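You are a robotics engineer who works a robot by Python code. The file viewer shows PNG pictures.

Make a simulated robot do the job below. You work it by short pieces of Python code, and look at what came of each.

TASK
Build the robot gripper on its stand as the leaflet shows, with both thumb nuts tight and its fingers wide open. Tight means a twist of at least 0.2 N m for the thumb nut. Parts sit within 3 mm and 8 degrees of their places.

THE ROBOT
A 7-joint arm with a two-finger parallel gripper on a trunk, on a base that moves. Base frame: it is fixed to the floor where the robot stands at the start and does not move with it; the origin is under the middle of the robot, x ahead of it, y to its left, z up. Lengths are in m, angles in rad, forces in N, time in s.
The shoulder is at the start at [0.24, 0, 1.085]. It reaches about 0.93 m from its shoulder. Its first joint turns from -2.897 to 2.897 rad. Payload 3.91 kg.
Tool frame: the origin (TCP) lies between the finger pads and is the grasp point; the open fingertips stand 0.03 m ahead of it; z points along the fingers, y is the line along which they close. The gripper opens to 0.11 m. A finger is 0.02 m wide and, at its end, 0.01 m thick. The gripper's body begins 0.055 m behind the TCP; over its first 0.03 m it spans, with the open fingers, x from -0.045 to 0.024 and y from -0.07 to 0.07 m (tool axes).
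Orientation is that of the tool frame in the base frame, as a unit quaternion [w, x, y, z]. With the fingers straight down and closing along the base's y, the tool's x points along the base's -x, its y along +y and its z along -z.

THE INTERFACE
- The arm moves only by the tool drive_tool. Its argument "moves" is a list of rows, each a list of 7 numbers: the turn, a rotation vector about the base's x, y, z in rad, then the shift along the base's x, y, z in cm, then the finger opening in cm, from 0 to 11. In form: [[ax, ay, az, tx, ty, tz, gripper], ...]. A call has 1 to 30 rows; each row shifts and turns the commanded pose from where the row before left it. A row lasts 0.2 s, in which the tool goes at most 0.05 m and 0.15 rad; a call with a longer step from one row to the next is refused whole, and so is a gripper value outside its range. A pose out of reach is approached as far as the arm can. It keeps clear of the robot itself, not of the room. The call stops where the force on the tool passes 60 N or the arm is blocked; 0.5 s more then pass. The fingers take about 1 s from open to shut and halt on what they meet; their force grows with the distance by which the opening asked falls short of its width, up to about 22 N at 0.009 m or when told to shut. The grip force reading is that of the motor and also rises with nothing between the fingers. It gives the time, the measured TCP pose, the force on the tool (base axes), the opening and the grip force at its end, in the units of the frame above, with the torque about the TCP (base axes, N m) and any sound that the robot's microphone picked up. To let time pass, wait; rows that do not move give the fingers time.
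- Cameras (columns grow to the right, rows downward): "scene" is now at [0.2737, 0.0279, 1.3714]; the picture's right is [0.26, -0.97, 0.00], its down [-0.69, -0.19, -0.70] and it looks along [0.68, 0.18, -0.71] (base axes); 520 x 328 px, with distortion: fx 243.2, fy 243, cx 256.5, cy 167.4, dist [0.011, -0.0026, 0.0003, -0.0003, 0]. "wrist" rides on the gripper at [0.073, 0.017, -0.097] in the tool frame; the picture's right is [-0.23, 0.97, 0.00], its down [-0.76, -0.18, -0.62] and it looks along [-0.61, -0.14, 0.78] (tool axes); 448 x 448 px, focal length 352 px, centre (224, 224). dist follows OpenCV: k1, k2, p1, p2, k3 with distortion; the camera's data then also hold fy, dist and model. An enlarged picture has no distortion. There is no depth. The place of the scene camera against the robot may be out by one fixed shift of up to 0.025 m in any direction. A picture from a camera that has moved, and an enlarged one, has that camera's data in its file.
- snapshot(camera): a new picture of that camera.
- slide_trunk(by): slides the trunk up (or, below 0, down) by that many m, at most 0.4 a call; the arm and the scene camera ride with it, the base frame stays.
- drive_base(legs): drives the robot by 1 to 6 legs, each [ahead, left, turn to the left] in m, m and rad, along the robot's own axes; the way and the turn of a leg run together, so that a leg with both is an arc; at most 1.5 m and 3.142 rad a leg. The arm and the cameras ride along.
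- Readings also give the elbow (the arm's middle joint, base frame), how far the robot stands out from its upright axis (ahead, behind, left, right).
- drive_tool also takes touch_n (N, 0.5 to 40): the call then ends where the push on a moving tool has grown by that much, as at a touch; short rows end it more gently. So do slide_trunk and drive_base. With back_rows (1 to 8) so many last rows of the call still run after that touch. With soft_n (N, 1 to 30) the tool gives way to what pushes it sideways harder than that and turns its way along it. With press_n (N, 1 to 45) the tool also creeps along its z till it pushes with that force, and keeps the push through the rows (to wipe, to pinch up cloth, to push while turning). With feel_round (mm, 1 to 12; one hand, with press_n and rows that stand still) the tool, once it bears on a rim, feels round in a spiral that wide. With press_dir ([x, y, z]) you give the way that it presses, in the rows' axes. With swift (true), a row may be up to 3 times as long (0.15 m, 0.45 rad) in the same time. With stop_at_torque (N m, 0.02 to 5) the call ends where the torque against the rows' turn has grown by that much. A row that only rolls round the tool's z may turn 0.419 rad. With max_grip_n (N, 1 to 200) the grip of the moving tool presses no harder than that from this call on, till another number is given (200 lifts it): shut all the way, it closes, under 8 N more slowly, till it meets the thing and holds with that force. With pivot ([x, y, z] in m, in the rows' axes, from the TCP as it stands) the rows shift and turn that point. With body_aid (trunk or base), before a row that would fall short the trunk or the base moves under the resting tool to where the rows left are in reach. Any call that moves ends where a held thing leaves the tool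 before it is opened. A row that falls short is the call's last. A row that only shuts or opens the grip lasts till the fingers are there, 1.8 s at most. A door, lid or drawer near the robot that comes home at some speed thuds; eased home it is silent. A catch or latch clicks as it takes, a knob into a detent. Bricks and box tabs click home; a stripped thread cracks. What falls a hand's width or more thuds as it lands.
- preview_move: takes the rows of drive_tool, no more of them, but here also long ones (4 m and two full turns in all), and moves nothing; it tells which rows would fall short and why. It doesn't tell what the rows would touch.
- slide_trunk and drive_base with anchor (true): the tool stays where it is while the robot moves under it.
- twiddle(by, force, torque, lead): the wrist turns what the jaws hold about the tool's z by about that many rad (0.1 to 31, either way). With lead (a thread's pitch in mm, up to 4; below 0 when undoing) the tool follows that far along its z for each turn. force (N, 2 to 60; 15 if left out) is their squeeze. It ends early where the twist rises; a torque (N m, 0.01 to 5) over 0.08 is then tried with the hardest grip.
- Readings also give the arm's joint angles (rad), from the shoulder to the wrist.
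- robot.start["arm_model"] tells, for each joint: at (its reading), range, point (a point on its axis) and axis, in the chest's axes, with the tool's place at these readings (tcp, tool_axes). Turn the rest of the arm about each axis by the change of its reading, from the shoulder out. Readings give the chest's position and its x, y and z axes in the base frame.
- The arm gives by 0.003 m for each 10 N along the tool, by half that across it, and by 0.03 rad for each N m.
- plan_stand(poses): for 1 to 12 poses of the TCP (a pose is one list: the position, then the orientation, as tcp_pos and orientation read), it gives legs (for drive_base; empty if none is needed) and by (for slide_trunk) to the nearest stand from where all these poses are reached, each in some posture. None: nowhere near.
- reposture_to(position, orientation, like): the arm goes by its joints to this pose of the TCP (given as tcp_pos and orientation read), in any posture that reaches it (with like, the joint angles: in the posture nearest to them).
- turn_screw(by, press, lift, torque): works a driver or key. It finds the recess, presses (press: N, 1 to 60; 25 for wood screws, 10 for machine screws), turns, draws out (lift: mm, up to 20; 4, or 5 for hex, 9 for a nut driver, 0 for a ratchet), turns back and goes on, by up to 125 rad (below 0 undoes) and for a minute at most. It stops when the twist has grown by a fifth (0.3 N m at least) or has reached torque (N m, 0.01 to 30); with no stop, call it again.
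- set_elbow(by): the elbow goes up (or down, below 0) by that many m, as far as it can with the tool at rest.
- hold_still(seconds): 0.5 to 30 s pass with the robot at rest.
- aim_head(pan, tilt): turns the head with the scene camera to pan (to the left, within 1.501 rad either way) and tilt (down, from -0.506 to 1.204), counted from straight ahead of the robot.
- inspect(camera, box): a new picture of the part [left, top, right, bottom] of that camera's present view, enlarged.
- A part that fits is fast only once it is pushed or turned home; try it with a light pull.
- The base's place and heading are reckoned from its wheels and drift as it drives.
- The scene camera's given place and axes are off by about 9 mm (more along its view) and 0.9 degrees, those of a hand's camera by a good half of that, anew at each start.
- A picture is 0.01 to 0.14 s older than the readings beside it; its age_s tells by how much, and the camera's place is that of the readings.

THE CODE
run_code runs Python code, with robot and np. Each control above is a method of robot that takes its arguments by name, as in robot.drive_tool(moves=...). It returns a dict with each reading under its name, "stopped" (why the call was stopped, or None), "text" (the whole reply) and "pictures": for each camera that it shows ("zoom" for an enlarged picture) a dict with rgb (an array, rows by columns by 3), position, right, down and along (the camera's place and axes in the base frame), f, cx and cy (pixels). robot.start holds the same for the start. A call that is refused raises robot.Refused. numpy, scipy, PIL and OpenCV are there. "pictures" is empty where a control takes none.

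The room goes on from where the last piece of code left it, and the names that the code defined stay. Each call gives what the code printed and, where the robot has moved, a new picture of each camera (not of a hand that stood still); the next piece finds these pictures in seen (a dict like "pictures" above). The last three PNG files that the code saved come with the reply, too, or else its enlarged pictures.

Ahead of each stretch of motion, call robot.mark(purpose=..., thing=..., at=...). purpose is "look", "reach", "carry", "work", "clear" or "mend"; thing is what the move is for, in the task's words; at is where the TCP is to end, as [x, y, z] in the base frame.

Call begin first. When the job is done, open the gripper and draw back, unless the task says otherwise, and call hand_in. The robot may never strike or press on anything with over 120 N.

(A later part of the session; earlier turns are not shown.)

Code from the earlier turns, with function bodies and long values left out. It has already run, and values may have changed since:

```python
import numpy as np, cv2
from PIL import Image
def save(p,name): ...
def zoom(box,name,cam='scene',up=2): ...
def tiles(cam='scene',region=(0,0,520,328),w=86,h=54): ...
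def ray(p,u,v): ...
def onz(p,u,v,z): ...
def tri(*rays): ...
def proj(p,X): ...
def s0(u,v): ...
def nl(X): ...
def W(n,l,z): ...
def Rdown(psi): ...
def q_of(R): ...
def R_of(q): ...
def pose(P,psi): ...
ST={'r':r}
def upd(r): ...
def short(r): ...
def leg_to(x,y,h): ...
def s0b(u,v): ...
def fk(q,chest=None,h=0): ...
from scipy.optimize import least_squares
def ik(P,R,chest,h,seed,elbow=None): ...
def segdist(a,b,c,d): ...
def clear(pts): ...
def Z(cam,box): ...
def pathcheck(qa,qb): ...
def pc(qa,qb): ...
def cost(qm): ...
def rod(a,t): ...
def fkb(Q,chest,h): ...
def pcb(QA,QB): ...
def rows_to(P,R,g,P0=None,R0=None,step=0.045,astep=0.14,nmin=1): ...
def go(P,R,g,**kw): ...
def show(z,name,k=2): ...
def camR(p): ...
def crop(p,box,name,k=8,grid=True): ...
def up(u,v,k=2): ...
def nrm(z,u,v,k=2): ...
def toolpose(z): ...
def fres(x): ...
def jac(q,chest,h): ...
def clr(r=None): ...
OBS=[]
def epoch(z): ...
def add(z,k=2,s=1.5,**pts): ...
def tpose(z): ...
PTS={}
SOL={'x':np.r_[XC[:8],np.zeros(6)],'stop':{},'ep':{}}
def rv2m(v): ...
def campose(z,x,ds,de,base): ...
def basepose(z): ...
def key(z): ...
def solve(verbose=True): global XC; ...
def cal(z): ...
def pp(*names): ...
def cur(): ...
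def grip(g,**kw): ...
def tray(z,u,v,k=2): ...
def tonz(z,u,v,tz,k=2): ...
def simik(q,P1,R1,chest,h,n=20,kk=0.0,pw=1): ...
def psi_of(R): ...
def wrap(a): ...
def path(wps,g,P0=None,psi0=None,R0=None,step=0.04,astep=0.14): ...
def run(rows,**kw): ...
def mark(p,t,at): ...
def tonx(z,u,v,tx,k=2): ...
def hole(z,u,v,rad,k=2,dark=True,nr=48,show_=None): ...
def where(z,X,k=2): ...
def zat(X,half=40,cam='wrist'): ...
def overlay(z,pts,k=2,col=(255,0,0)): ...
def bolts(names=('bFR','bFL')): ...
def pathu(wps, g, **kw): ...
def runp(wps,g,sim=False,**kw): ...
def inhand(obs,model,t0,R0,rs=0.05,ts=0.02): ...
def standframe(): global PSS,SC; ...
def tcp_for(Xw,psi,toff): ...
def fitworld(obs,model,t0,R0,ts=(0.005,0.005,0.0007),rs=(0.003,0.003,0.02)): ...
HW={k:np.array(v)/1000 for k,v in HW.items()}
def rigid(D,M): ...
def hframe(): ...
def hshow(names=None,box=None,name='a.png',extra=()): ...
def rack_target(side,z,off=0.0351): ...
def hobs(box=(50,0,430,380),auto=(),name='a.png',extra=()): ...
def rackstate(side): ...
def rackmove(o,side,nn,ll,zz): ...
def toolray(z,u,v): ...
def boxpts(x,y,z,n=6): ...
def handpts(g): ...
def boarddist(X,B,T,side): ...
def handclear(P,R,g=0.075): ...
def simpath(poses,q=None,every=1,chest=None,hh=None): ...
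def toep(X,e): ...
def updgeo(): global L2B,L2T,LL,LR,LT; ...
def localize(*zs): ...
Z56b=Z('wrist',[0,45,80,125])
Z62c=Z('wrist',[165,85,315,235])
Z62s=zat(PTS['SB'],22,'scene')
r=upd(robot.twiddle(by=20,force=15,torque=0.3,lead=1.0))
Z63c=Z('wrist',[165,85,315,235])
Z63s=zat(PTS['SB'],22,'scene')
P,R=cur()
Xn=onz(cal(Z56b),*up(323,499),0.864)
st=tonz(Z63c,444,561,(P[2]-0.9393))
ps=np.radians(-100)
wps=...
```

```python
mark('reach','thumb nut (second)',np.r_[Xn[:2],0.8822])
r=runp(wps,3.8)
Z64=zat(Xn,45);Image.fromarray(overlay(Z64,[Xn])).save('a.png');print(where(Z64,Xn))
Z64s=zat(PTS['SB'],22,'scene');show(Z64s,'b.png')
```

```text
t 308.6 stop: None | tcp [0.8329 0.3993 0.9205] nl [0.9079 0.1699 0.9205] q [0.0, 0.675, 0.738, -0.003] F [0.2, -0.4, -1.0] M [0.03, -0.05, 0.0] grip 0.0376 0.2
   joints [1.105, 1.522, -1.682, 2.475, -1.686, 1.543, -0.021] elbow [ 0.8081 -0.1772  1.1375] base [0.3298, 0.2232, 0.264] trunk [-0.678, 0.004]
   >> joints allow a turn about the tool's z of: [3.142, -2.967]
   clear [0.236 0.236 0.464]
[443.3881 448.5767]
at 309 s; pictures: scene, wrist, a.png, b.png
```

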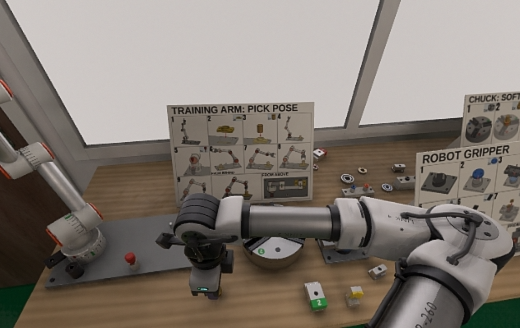

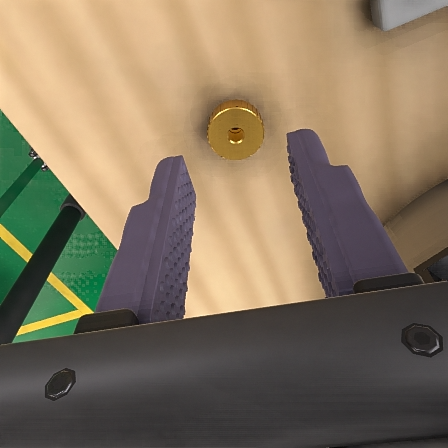

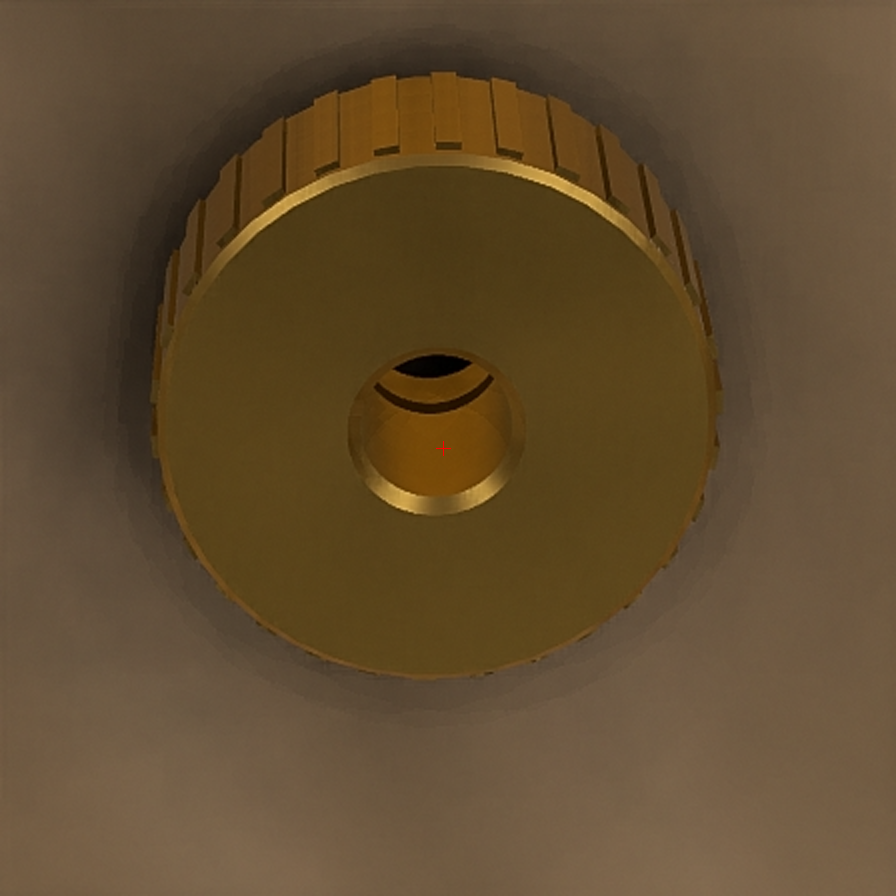

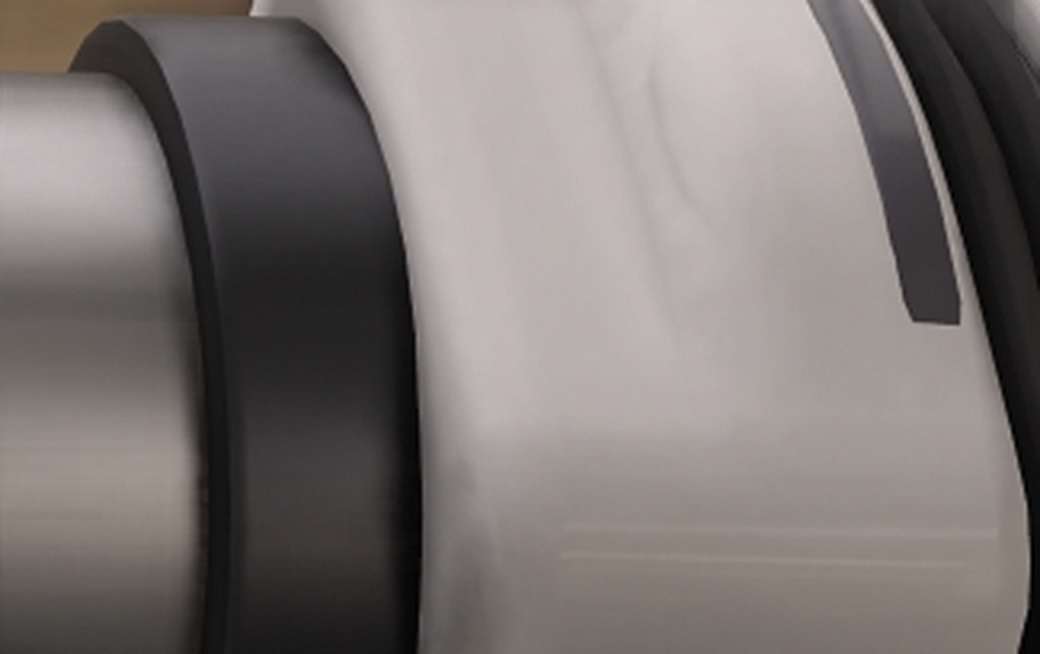

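```python
Xn=onz(cal(Z64),*up(436,431),0.864);print(nl(Xn))
r=runp([(np.r_[Xn[:2],0.8822],ps)],3.8,step=0.02)
r=grip(0)
mark('carry','thumb nut (second)',PTS['SF']+[0,0,0.026])
r=run([[0,0,0,0,0,v,0] for v in (0.4,1,2,3)])
Z65=Z('wrist',[185,115,295,225]);show(Z65,'a.png')
```

```text
[0.908  0.1707 0.864 ]
t 309.4 stop: None | tcp [0.8334 0.4008 0.8809] nl [0.9088 0.1713 0.8809] q [0.0, 0.675, 0.737, 0.005] F [-1.1, 0.9, -0.3] M [0.0, 0.04, 0.02] grip 0.0376 0.0
   joints [1.107, 1.482, -1.801, 2.459, -1.812, 1.489, -0.023] elbow [ 0.7994 -0.1744  1.1219] base [0.3298, 0.2232, 0.264] trunk [-0.678, 0.004]
   >> joints allow a turn about the tool's z of: [3.142, -2.967]
   clear [0.23  0.23  0.464]
t 310.2 stop: None | tcp [0.8334 0.4009 0.881 ] nl [0.9088 0.1714 0.881 ] q [0.0, 0.675, 0.737, 0.005] F [0.1, -0.5, -0.6] M [-0.02, 0.03, -0.03] grip 0.0235 22.8
   joints [1.107, 1.484, -1.801, 2.459, -1.812, 1.489, -0.023] elbow [ 0.8051 -0.1746  1.1236] base [0.3298, 0.2232, 0.264] trunk [-0.678, 0.004]
   >> mean force: [0.15, 0.06, 0.12]
   >> joints allow a turn about the tool's z of: [3.142, -2.967]
t 311.5 stop: None | tcp [0.833  0.4013 0.9469] nl [0.9085 0.1718 0.9469] q [0.0, 0.675, 0.737, 0.005] F [-0.5, 0.7, -0.3] M [0.0, 0.0, 0.0] grip 0.0235 22.1
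   joints [1.107, 1.555, -1.595, 2.489, -1.607, 1.56, -0.014] elbow [ 0.8031 -0.1768  1.1535] base [0.3298, 0.2232, 0.264] trunk [-0.678, 0.004]
   >> joints allow a turn about the tool's z of: [2.967, -2.967]
   clear [0.242 0.242 0.465]
at 311 s; pictures: scene, wrist, a.png
```

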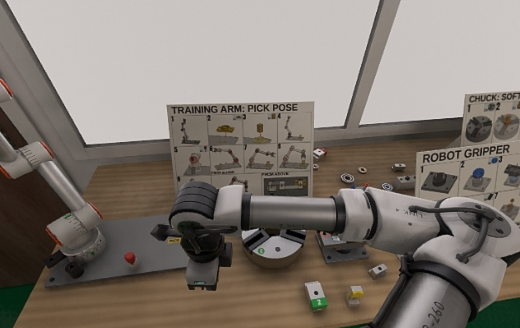

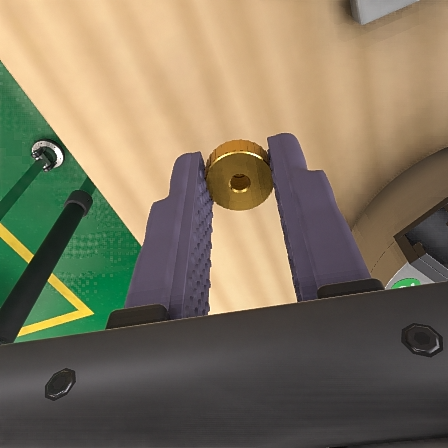

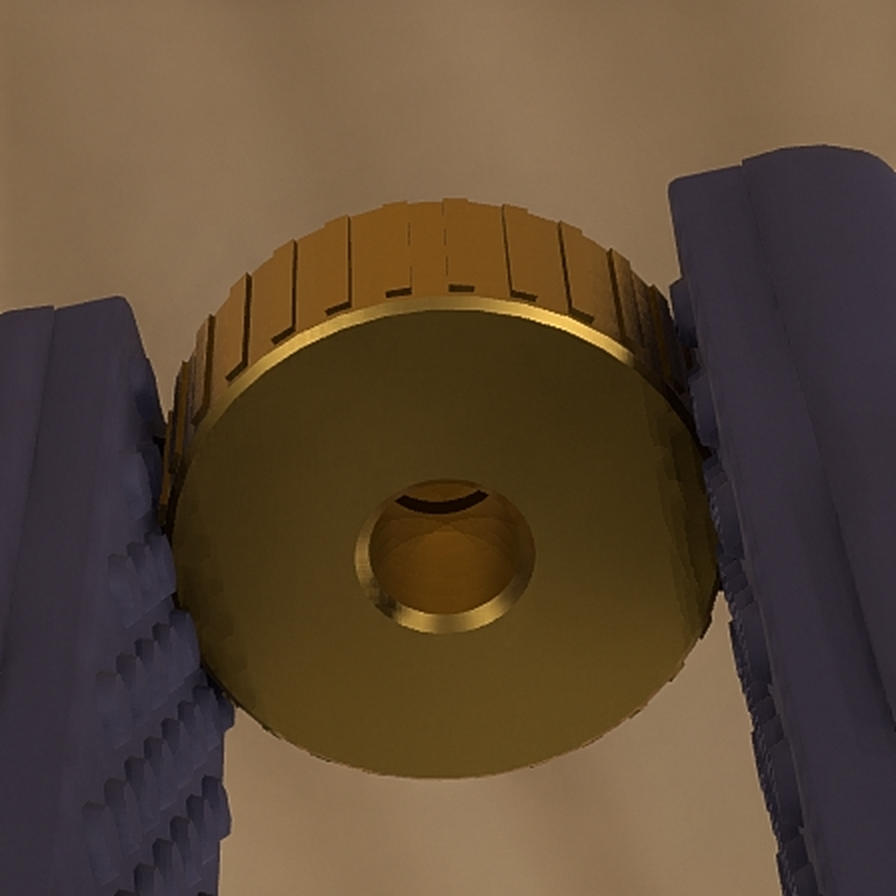

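```python
print(tonz(Z65,445,556,0.0175)*1000)
NUTB=np.array([0.0005,0.0001,0.0315])
ps=np.radians(-38)
Ph=tcp_for(PTS['SF']+[0,0,0.005],ps,NUTB);print(nl(Ph))
wps=[(W(0.912,0.12,0.99),np.radians(-92)),(W(0.945,-0.125,1.002),np.radians(-45)),(Ph,ps)]
rows=runp(wps,0,sim=3)
r=runp(wps,0)
Z66=hobs(box=(30,0,430,400))
```

```text
[ 0.4692  0.1223 17.5   ]
[ 0.953  -0.1599  0.9759]
[ 1.19  1.6  -1.52  2.49 -1.52  1.57 -0.15] el [ 0.78 -0.19  1.17] tcp [0.91  0.148 0.974] [0.264 0.264 0.441] hand L/main 0.203 0.389
[ 1.48  1.63 -1.45  2.42 -1.45  1.6  -0.83] el [ 0.68 -0.23  1.18] tcp [0.92  0.045 0.997] [0.344 0.309 0.338] hand L/main 0.204 0.294
[ 1.66  1.63 -1.47  2.24 -1.46  1.61 -1.55] el [ 0.61 -0.23  1.19] tcp [ 0.934 -0.063  1.001] [0.399 0.259 0.23 ] hand L/main 0.196 0.179
[ 1.71  1.61 -1.54  2.   -1.52  1.58 -2.18] el [ 0.6  -0.23  1.18] tcp [ 0.953 -0.16   0.976] [0.408 0.163 0.132] hand L/main 0.176 0.074
10 every row is in reach
t 314.0 stop: None | tcp [0.9597 0.0909 0.9751] nl [ 0.9505 -0.1608  0.9751] q [0.002, 0.198, 0.98, -0.004] F [-0.2, 0.2, -0.4] M [0.0, 0.0, 0.0] grip 0.0235 22.3
   joints [1.703, 1.51, -1.487, 2.009, -1.599, 1.677, -2.176] elbow [ 0.5959 -0.2277  1.1433] base [0.3298, 0.2232, 0.264] trunk [-0.678, 0.004]
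   >> joints allow a turn about the tool's z of: [5.236, -0.698]
   clear [0.391 0.164 0.132]
{'HR': (812, 155), 'HB': (398, 543), 'HAx': (573, 399), 'SF': (479, 357), 'SB': (671, 502), 'CFL': (762, -35), 'CBL': (960, 214), 'CFR': (272, 511), 'CBR': (460, 619), 'PFL': (662, 138), 'PBL': (813, 294), 'PFR': (360, 459), 'PBR': (505, 552)}
at 314 s; pictures: scene, wrist, a.png
```

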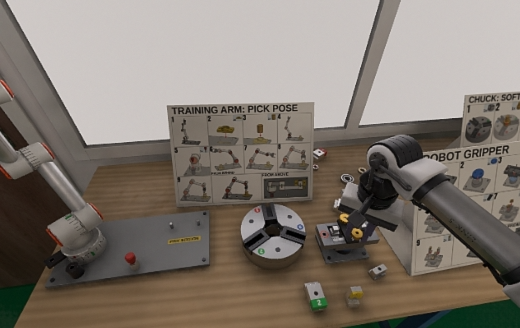

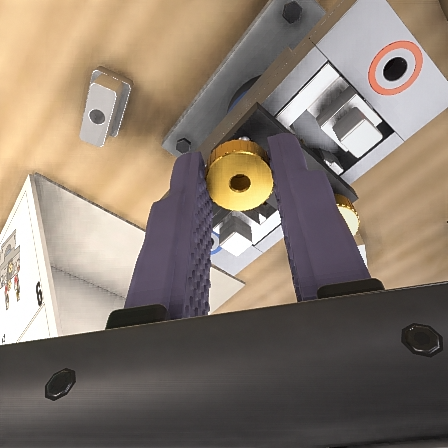

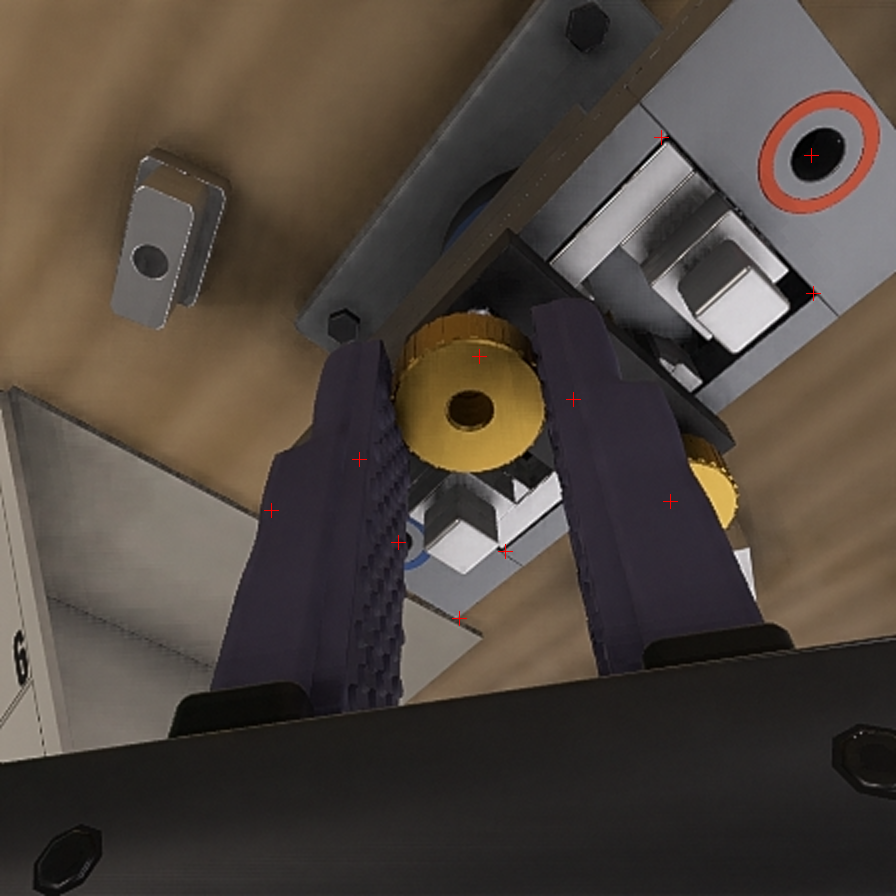

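```python
Z66a=Z('wrist',[300,25,448,173]);o=where(Z66a,PTS['HR']);h=hole(Z66a,o[0]+18,o[1]-5,72);print(o,h)
Image.fromarray(overlay(Z66a,[PTS[k] for k in ('HR','PFL','PBL')])).save('a.png');print([where(Z66a,PTS[k]) for k in ('PFL','PBL')])
Z66b=Z('wrist',[190,190,300,300]);Image.fromarray(overlay(Z66b,[PTS[k] for k in ('HB','CBR','PBR')])).save('b.png');print([where(Z66b,PTS[k]) for k in ('HB','CBR','PBR')])
Z66c=Z('wrist',[185,95,305,215]);Image.fromarray(overlay(Z66c,[PTS['SF'],PTS['SF']-[0,0,0.0113]])).save('c.png')
```

```text
[561.2785 265.789 ] ((577.0890502929688, 268.07464599609375), (127.9, 168.2, 0.29))
[array([154.6285, 219.9865]), array([564.5301, 641.6546])]
[array([142.9346, 428.4861]), array([371.2324, 702.3978]), array([531.9301, 458.5679])]
at 314 s; pictures: a.png, b.png, c.png
```

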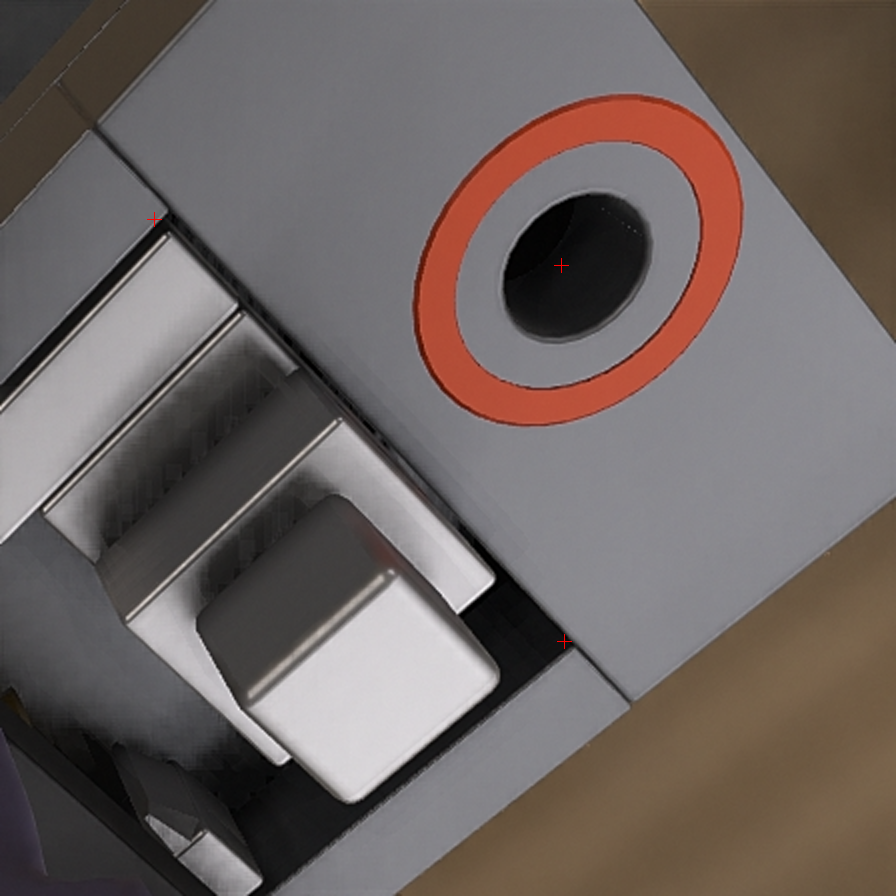

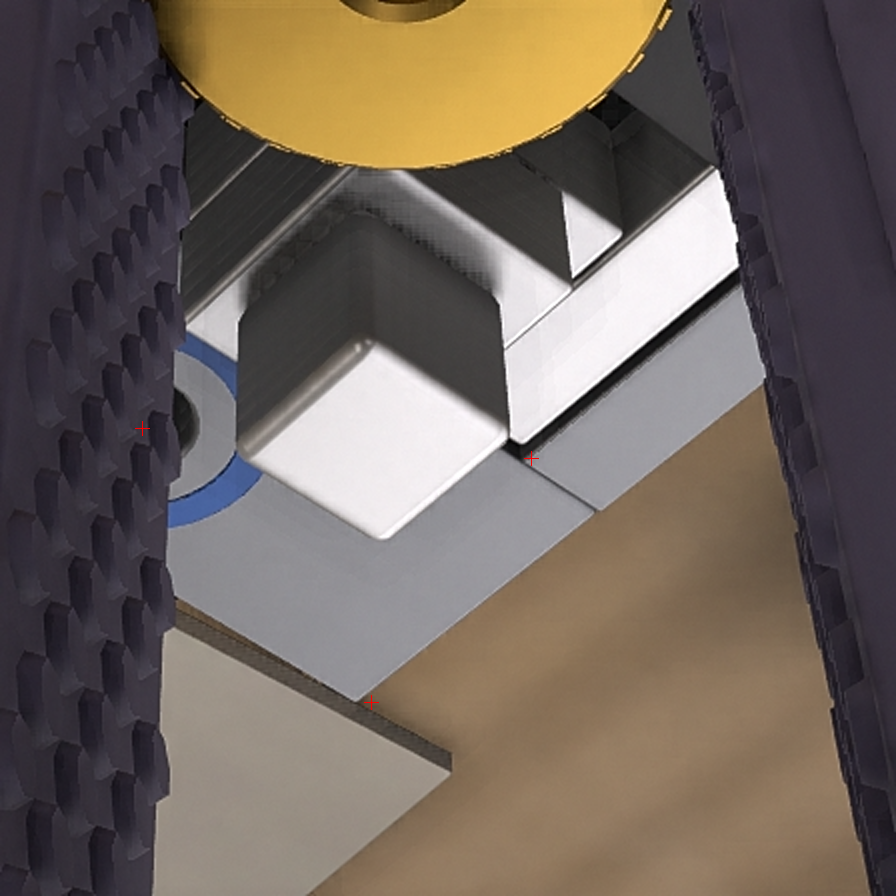

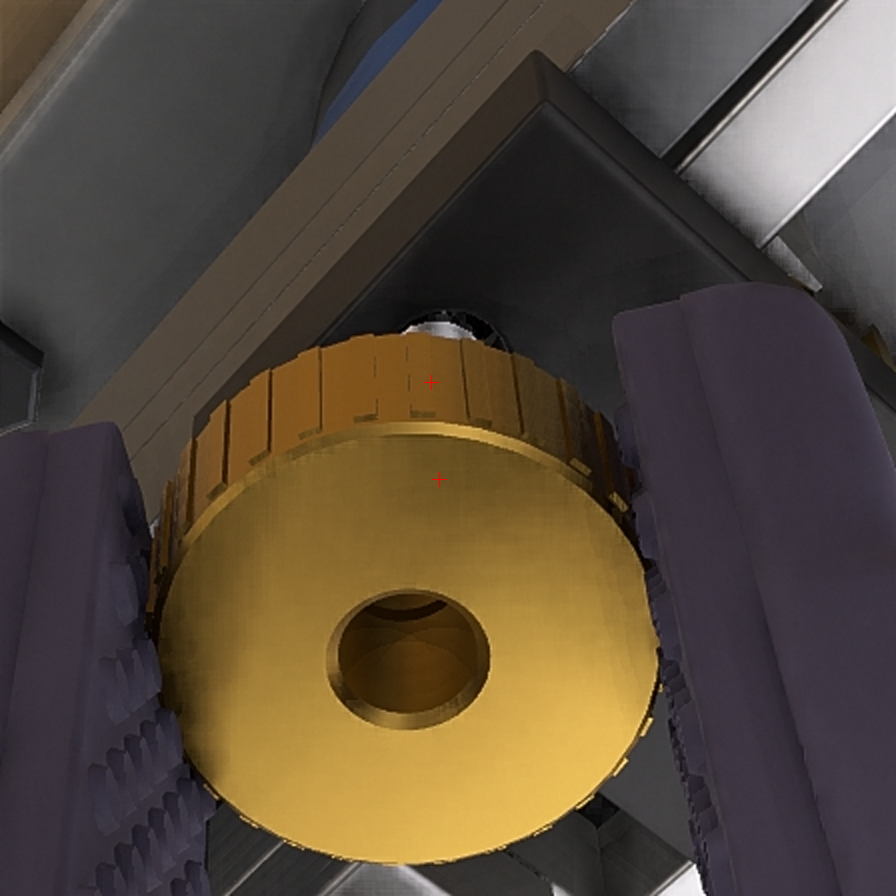

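```python
def hfit(z,obs,upd_=True,sig=0.002):
    """obs: list of (zoom,name,(u,v)); fits housing x,y,yaw + stop offset"""
    k=key(z);b=basepose(z);de=SOL['ep'].get(epoch(z),np.zeros(3));c,_=hframe()
    n0=len(OBS)
    for zz,n,uv in obs: add(zz,s=1.0,**{n:uv})
    ob=OBS[n0:];del OBS[n0:]
    def X_(n,p): return c+rv2m([0,0,p[2]])@(PTS[n]-c)+[p[0],p[1],0]
    def f(p):
        oo,Rc=campose(z,SOL['x'],p[3:],de,b);e=[]
        for zz,n,o,s in ob:
            X=Rc.T@(X_(n,p)-oo);e+=list((X[:2]/X[2]-o)/s)
        return np.r_[e,p/np.array([.0004,.0004,0.03]+[.0008]*3+[.0015]*3)]
    s=least_squares(f,np.zeros(9),x_scale=1e-3);print('hfit',np.round(s.x*1000,2),np.round(s.fun[:-9],1))
    if upd_:
        SOL['stop'][k]=s.x[3:]
        for n in HW:
            if n in PTS: PTS[n]=X_(n,s.x)
    return s.x
PTS_before_turn={k:v.copy() for k,v in PTS.items()}
hfit(Z66,[(Z66a,'HR',(577,268)),(Z66a,'PFL',(169,214)),(Z66a,'PBL',(574,646)),(Z66b,'CBR',(357,701)),(Z66b,'PBR',(523,460))])
print(hframe())
Image.fromarray(overlay(Z66c,[PTS['SF'],PTS['SF']-[0,0,0.0113]]+[PTS['SF']-[0,0,0.0113]+0.0045*np.array([np.cos(a),np.sin(a),0]) for a in np.arange(12)*np.pi/6])).save('c.png')
P,R=cur();nb=P+R.apply(NUTB);d=PTS['SF']-nb;print('nut bottom',nl(nb),'d',d*1000, 'tilt',np.degrees(R.apply([0,0,1])[:2]))
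```

```text
hfit [ -0.12   0.07 -13.85   0.5   -0.27  -0.98  -0.79  -0.01  -0.  ] [ 0.1 -0.9  0.5  0.7 -0.8  0.5  0.3  1.3 -0.1 -1.5]
(array([0.9866, 0.0994, 0.9202]), np.float64(-0.015981216770161677))
nut bottom [ 0.9509 -0.161   0.9433] d [ 1.1509  2.2558 -3.9   ] tilt [ 0.0895 -0.5527]
at 314 s; pictures: c.png
```

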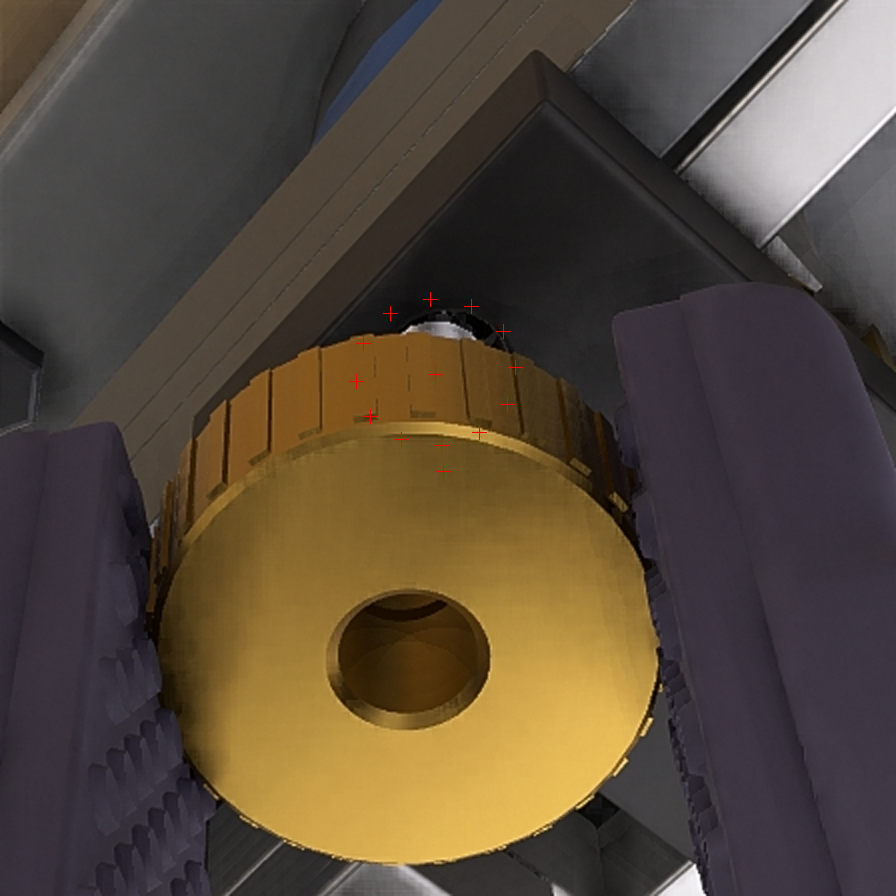

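```python
ps=ST['psi']
Pt=tcp_for(PTS['SF']+[0,0,0.0025],ps,NUTB)
rows,_=pathu([(Pt,ps)],0);print(np.round(rows,3))
rows=rows+[[0,0,0,0,0,0,0]]+[[0,0,0,0,0,-0.2,0]]*5
r=run(rows,touch_n=4)
P,R=cur();print(nl(P+R.apply(NUTB)),nl(PTS['SF']),np.degrees(R.apply([0,0,1])[:2]))
```

```text
[[ 0.01   0.002  0.002  0.12   0.195 -0.14   0.   ]]
t 315.5 stop: stopped in row 5: the force on the tool changed by as much as was asked; the commanded pose now lies on the row's line, as far along as the tool got | tcp [0.9614 0.0933 0.9711] nl [ 0.9528 -0.1589  0.9711] q [-0.001, 0.198, 0.98, 0.002] F [0.0, -0.3, 0.1] M [0.02, 0.04, 0.0] grip 0.0235 22.4
   joints [1.698, 1.503, -1.491, 2.0, -1.595, 1.67, -2.18] elbow [ 0.6014 -0.231   1.1413] base [0.3298, 0.2232, 0.264] trunk [-0.677, 0.005]
   >> joints allow a turn about the tool's z of: [5.236, -0.698]
   >> stopped in row 5: the force on the tool changed by as much as was asked; the commanded pose now lies on the row's line, as far along as the tool got
   clear [0.388 0.161 0.133]
[ 0.9528 -0.1582  0.9396] [ 0.9526 -0.1591  0.9394] [-0.0749  0.2834]
at 316 s; pictures: scene, wrist
```

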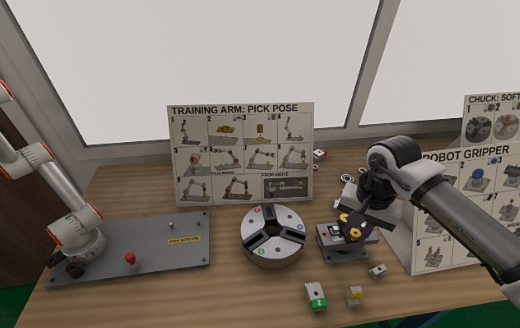

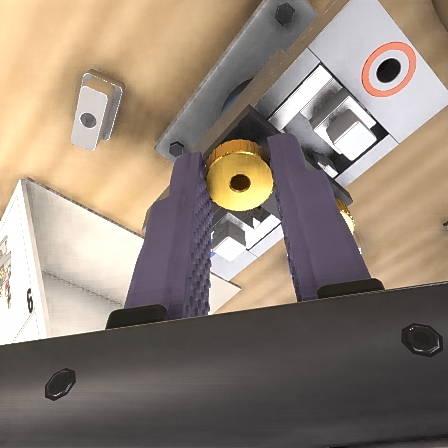

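```python
Z67a=Z('wrist',[300,25,448,173]);o=where(Z67a,PTS['HR']);h=hole(Z67a,o[0],o[1],72);print(o,h)
Image.fromarray(overlay(Z67a,[PTS[k] for k in ('HR','PFL','PBL')])).save('a.png');print([where(Z67a,PTS[k]) for k in ('PFL','PBL')])
Z67b=Z('wrist',[190,190,300,300]);Image.fromarray(overlay(Z67b,[PTS[k] for k in ('HB','CBR','PBR')])).save('b.png');print([where(Z67b,PTS[k]) for k in ('HB','CBR','PBR')])
```

```text
[532.8251 298.7782] ((537.8829345703125, 277.19537353515625), (130.2, 168.5, 0.34))
[array([121.0079, 247.5068]), array([534.8729, 679.5227])]
[array([ 77.6798, 482.607 ]), array([311.0013, 761.0498]), array([474.8894, 514.4593])]
at 316 s; pictures: a.png, b.png
```

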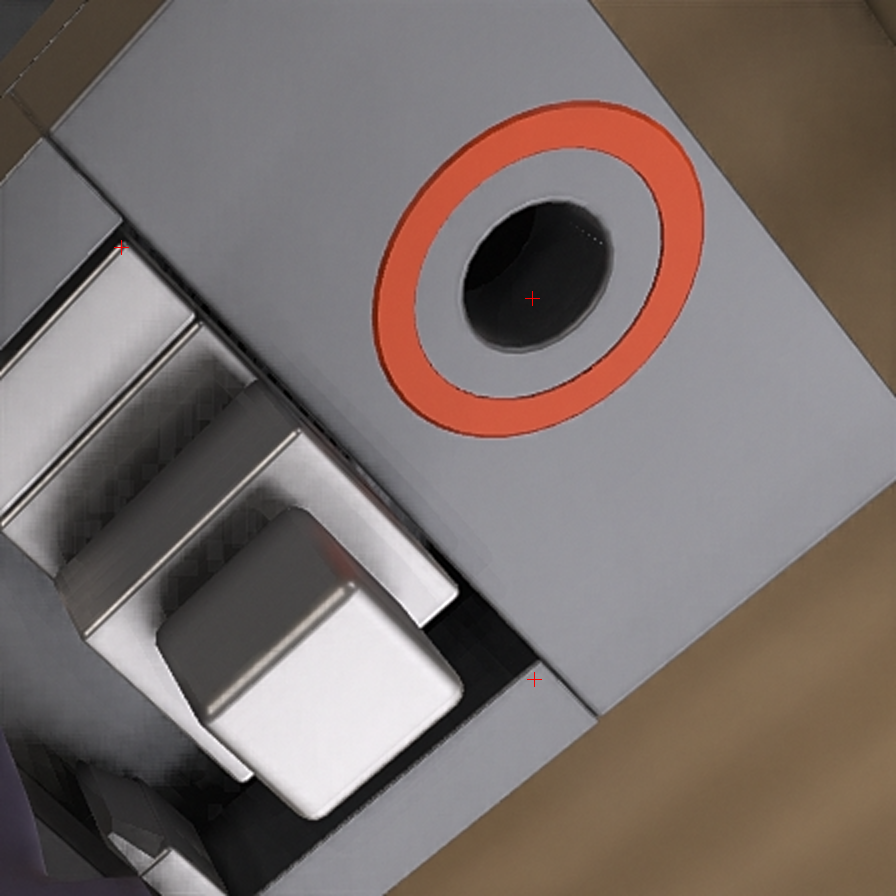

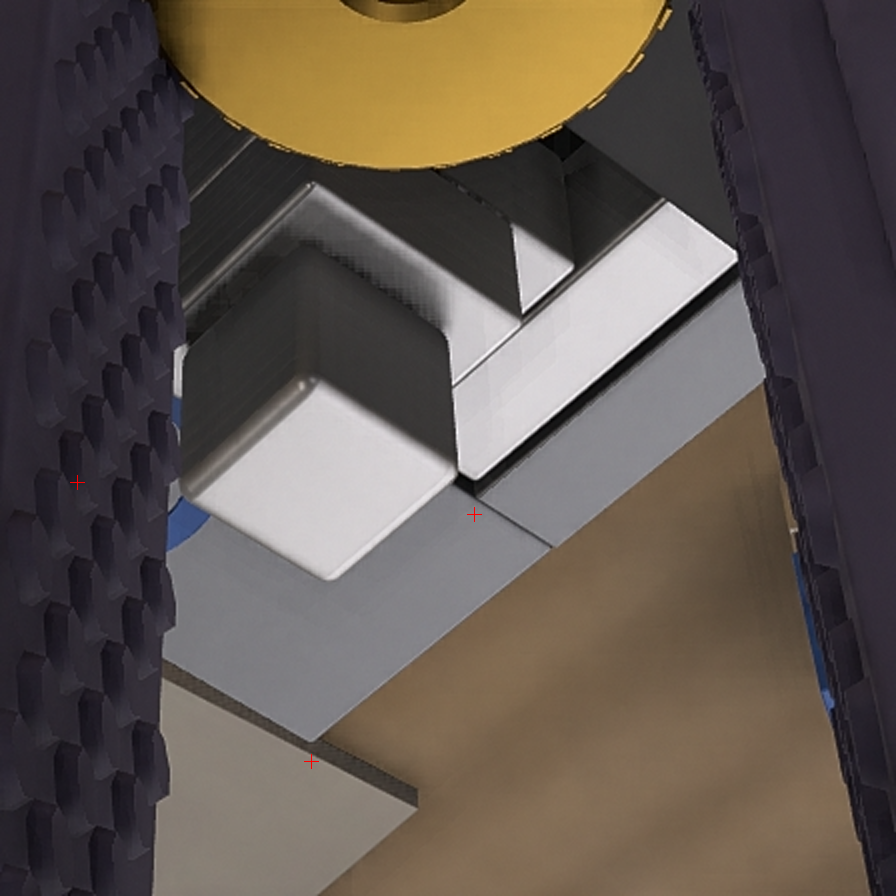

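```python
x=hfit(Z67a,[(Z67a,'HR',(538,277)),(Z67a,'PFL',(125,222)),(Z67a,'PBL',(540,658)),(Z67b,'CBR',(312,743)),(Z67b,'PBR',(475,497))],upd_=False)
SOL['stop'][key(Z67a)]=x[3:]-np.r_[x[:2],0,0,0,0]
P,R=cur();nb=P+R.apply(NUTB);d=PTS['SF']-nb;print('nut bottom',nl(nb),'d',d*1000, 'tilt',np.degrees(R.apply([0,0,1])[:2]))
```

```text
hfit [-0.21  0.17 -0.7   0.83 -0.66  0.37 -0.18 -0.38 -0.07] [ 0.3 -1.9 -0.1  1.  -0.6  1.7 -0.7  1.   0.9 -1.4]
nut bottom [ 0.9536 -0.1593  0.94  ] d [-1.022  -0.1067 -0.6148] tilt [-0.0532  0.2733]
at 316 s; pictures: none, as the robot has not moved
```

```python
piv=R.apply(NUTB);mark('work','thumb nut (second)',P-[0,0,0.006])
rows=[[0,0,0,-0.09,-0.01,0,0],[0,0,0,0,0,0,0]]+[[0,0,-0.15,0,0,0,0]]*28
r=run(rows,press_n=4,pivot=[float(v) for v in piv],stop_at_torque=0.2)
P,R=cur();print(nl(P+R.apply(NUTB)),np.degrees(psi_of(R)))
ST['psi']=ST['psi']-4.2+wrap(psi_of(R)-(ST['psi']-4.2));print(np.degrees(ST['psi']))
Z68c=Z('wrist',[185,95,305,215]);Image.fromarray(overlay(Z68c,[PTS['SF']])).save('a.png')
Z68s=zat(PTS['SF'],22,'scene');show(Z68s,'b.png')
```

```text
t 321.9 stop: None | tcp [0.9614 0.0934 0.9627] nl [ 0.9528 -0.1588  0.9627] q [0.003, 0.745, -0.667, 0.001] F [0.9, -2.7, 2.7] M [-0.01, -0.04, 0.03] grip 0.0235 21.8
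   joints [1.7, 1.492, -1.503, 2.007, -1.616, 1.67, 2.028] elbow [ 0.6044 -0.2305  1.1337] base [0.3298, 0.2232, 0.264] trunk [-0.677, 0.005]
   >> joints allow a turn about the tool's z of: [1.047, -4.887]
   clear [0.386 0.16  0.134]
[ 0.9524 -0.159   0.932 ] -278.79631102183055
-278.79631102183055
at 322 s; pictures: scene, wrist, a.png, b.png
```

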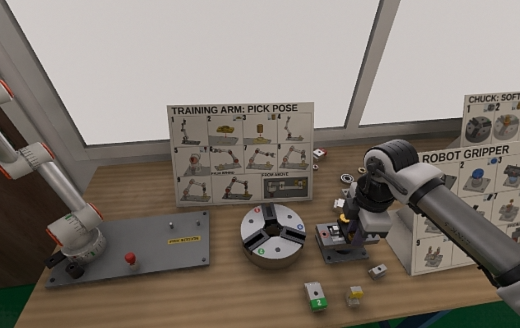

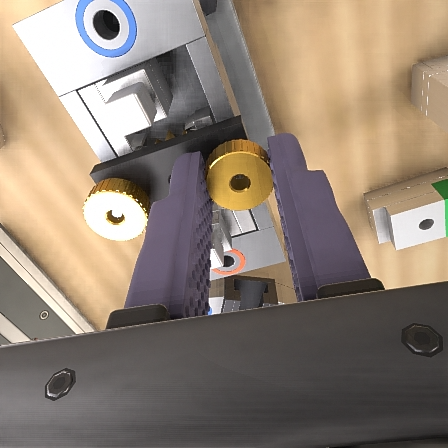

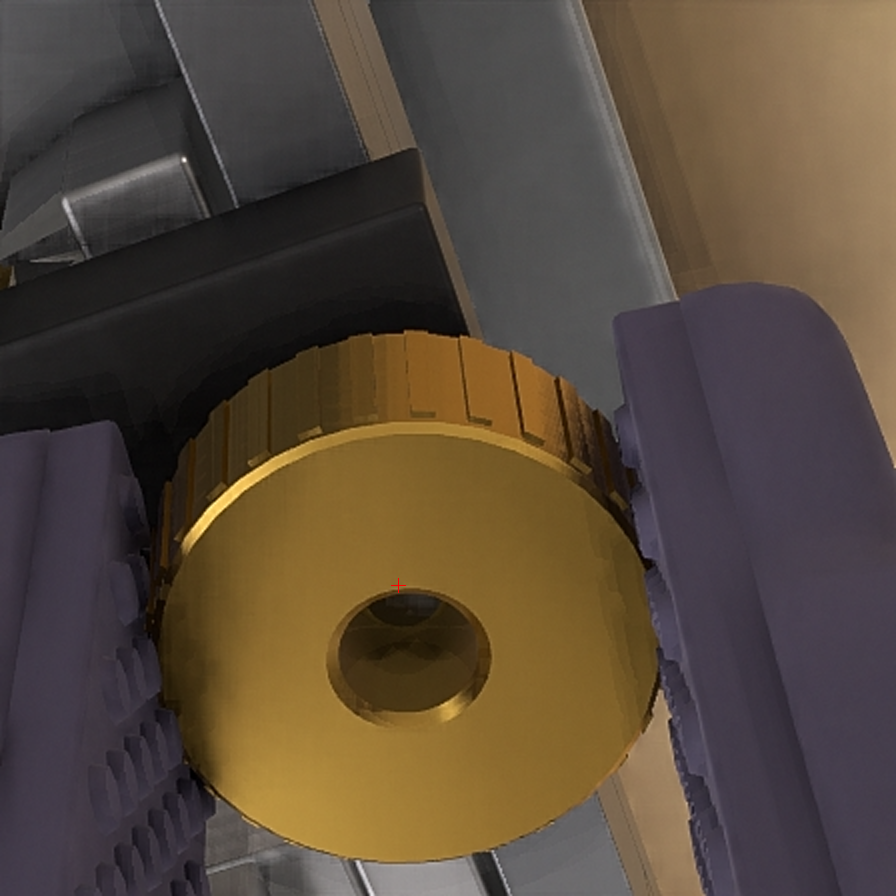

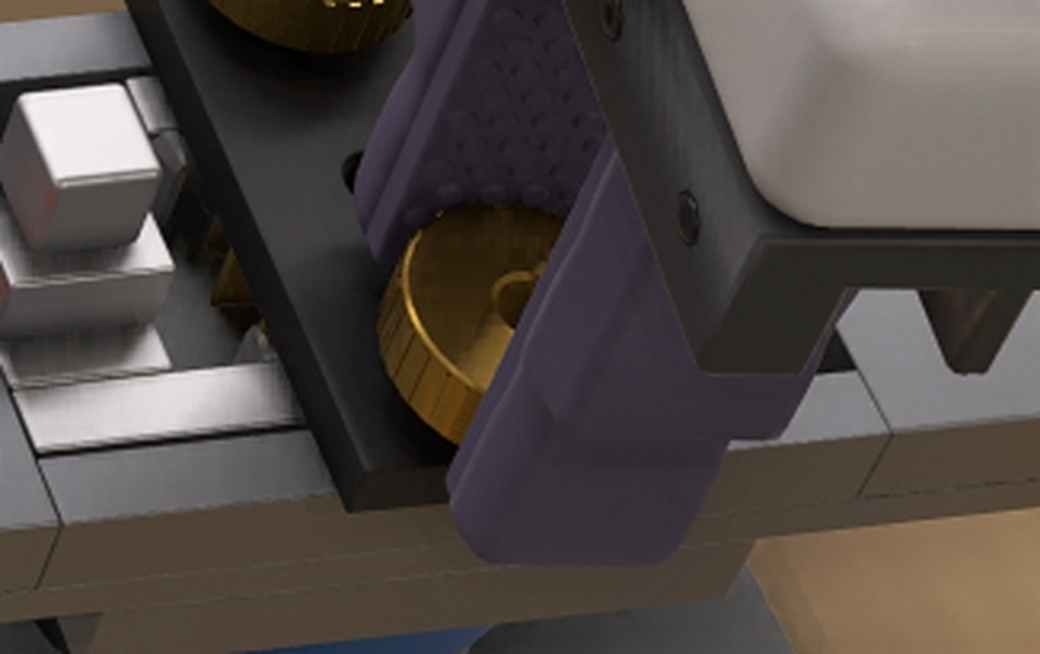

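```python
P,R=cur();zt=R_of(ST['r']['orientation']).apply([0,0,1])
print('stud in tool',np.round(R.inv().apply(PTS['SF']-P)*1000,2),tonz(Z68c,409,657,0.0175)*1000)
mark('work','thumb nut (second)',P-[0,0,0.002])
rows=[[0,0,0,0,0,0,3.6],[0,0,0.14,0,0,0.28,3.6]]+[[*map(float,-0.4*zt),0,0,0,3.6]]*5
r=run(rows)
r=upd(robot.twiddle(by=28,force=15,torque=0.3,lead=1.0));short(r);print(clr())
Z69c=Z('wrist',[165,85,315,235]);Image.fromarray(overlay(Z69c,[PTS['SF']])).save('a.png')
Z69s=zat(PTS['SF'],22,'scene');show(Z69s,'b.png')
```

```text
stud in tool [ 0.62 -0.07 24.15] [ 0.5708  0.1919 17.5   ]
t 324.2 stop: None | tcp [0.9603 0.0941 0.9652] nl [ 0.9519 -0.1578  0.9652] q [0.006, 0.941, 0.337, -0.004] F [-0.4, -0.4, -0.3] M [0.05, -0.01, 0.0] grip 0.0352 0.0
   joints [1.698, 1.522, -1.522, 2.009, -1.602, 1.648, -0.115] elbow [ 0.6008 -0.2314  1.1494] base [0.3298, 0.2232, 0.264] trunk [-0.677, 0.005]
   >> joints allow a turn about the tool's z of: [3.142, -2.793]
   clear [0.39  0.161 0.134]
t 388.1 stop: None | tcp [0.9602 0.0934 0.9626] nl [ 0.9516 -0.1585  0.9626] q [-0.004, -0.49, 0.871, 0.002] F [-0.7, 0.9, -0.6] M [0.01, 0.01, -0.03] grip 0.0376 0.1
   joints [1.702, 1.6, -1.593, 2.002, -1.55, 1.546, 2.679] elbow [ 0.599  -0.2318  1.175 ] base [0.3298, 0.2232, 0.264] trunk [-0.678, 0.004]
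   >> mean force: [0.02, 0.29, -0.44]
   >> fingers rolled: 18.5
   >> strokes: 7
[0.407 0.158 0.133]
at 388 s; pictures: scene, wrist, a.png, b.png
```

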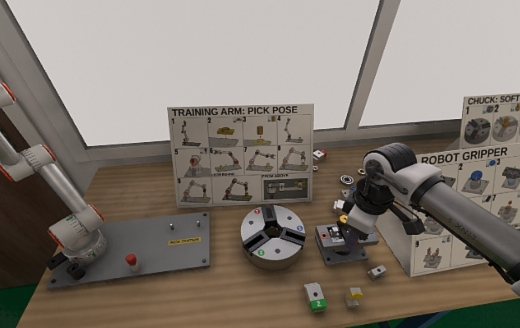

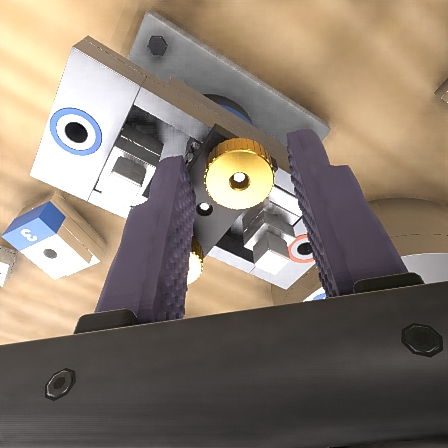

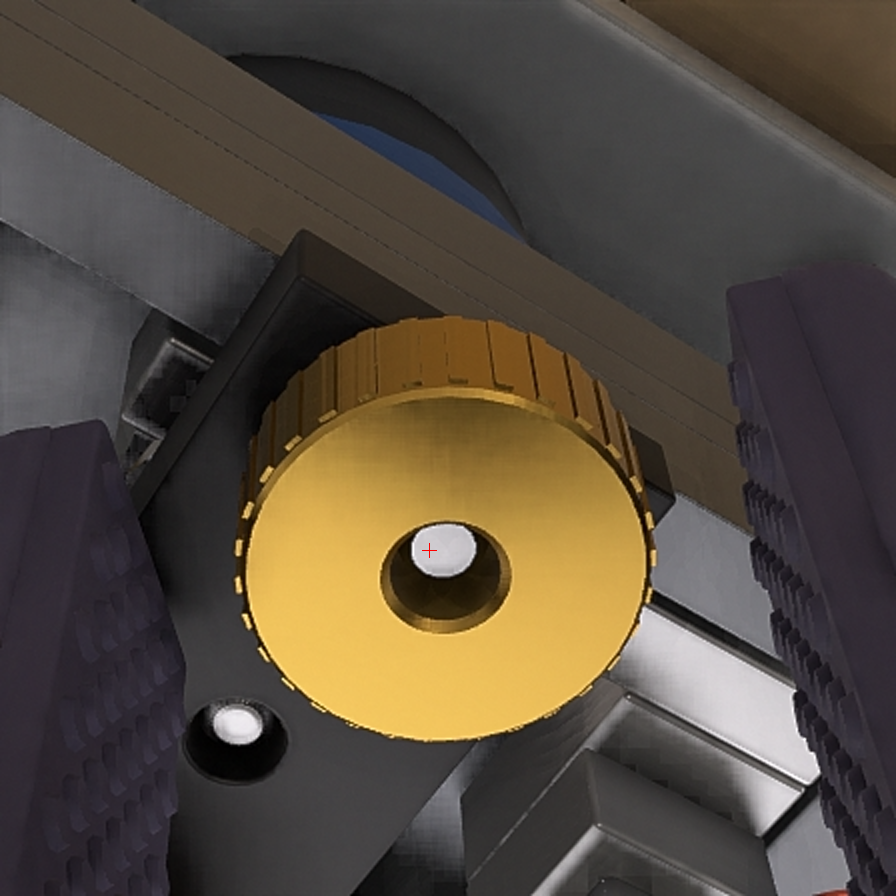

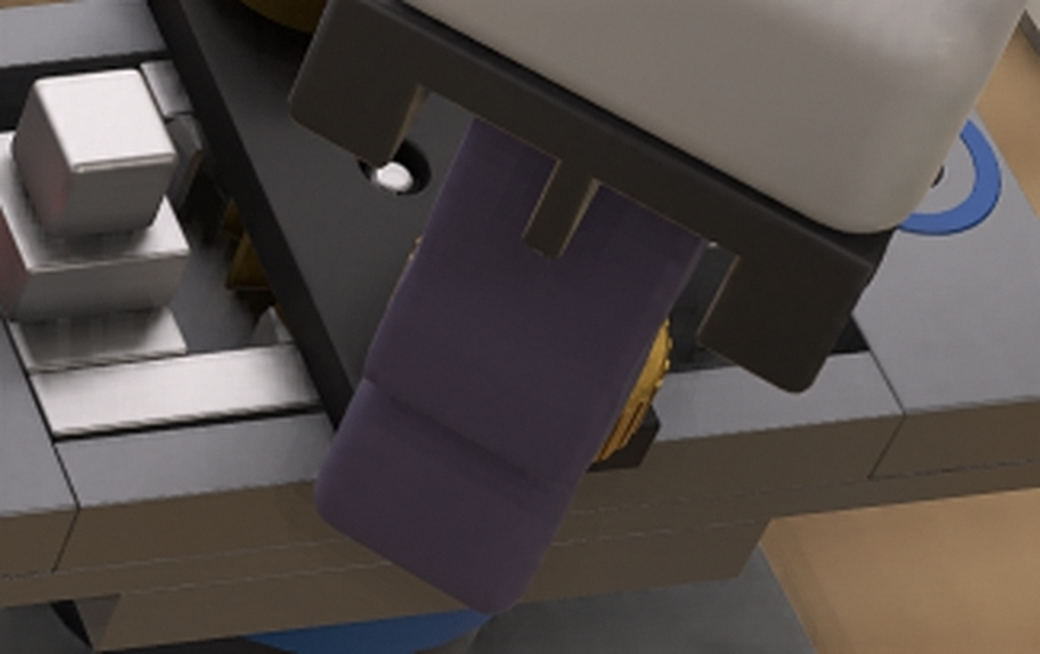

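```python
r=upd(robot.twiddle(by=14,force=15,torque=0.3,lead=1.0));short(r);print(clr())
Z70c=Z('wrist',[165,85,315,235]);Image.fromarray(overlay(Z70c,[PTS['SF']])).save('a.png')
Z70s=zat(PTS['SF'],30,'scene');show(Z70s,'b.png')
```

```text
t 451.2 stop: None | tcp [0.9602 0.0923 0.9632] nl [ 0.9513 -0.1596  0.9632] q [0.0, 0.665, 0.747, -0.008] F [-0.4, 1.2, 0.8] M [0.01, 0.0, -0.02] grip 0.0369 0.0
   joints [1.698, 1.503, -1.531, 2.007, -1.621, 1.651, -1.117] elbow [ 0.602  -0.23    1.1485] base [0.3298, 0.2232, 0.264] trunk [-0.683, -0.001]
   >> mean force: [-0.05, 0.03, 0.04]
   >> fingers rolled: 11.921
   >> strokes: 5
[0.39  0.16  0.134]
at 451 s; pictures: scene, wrist, a.png, b.png
```

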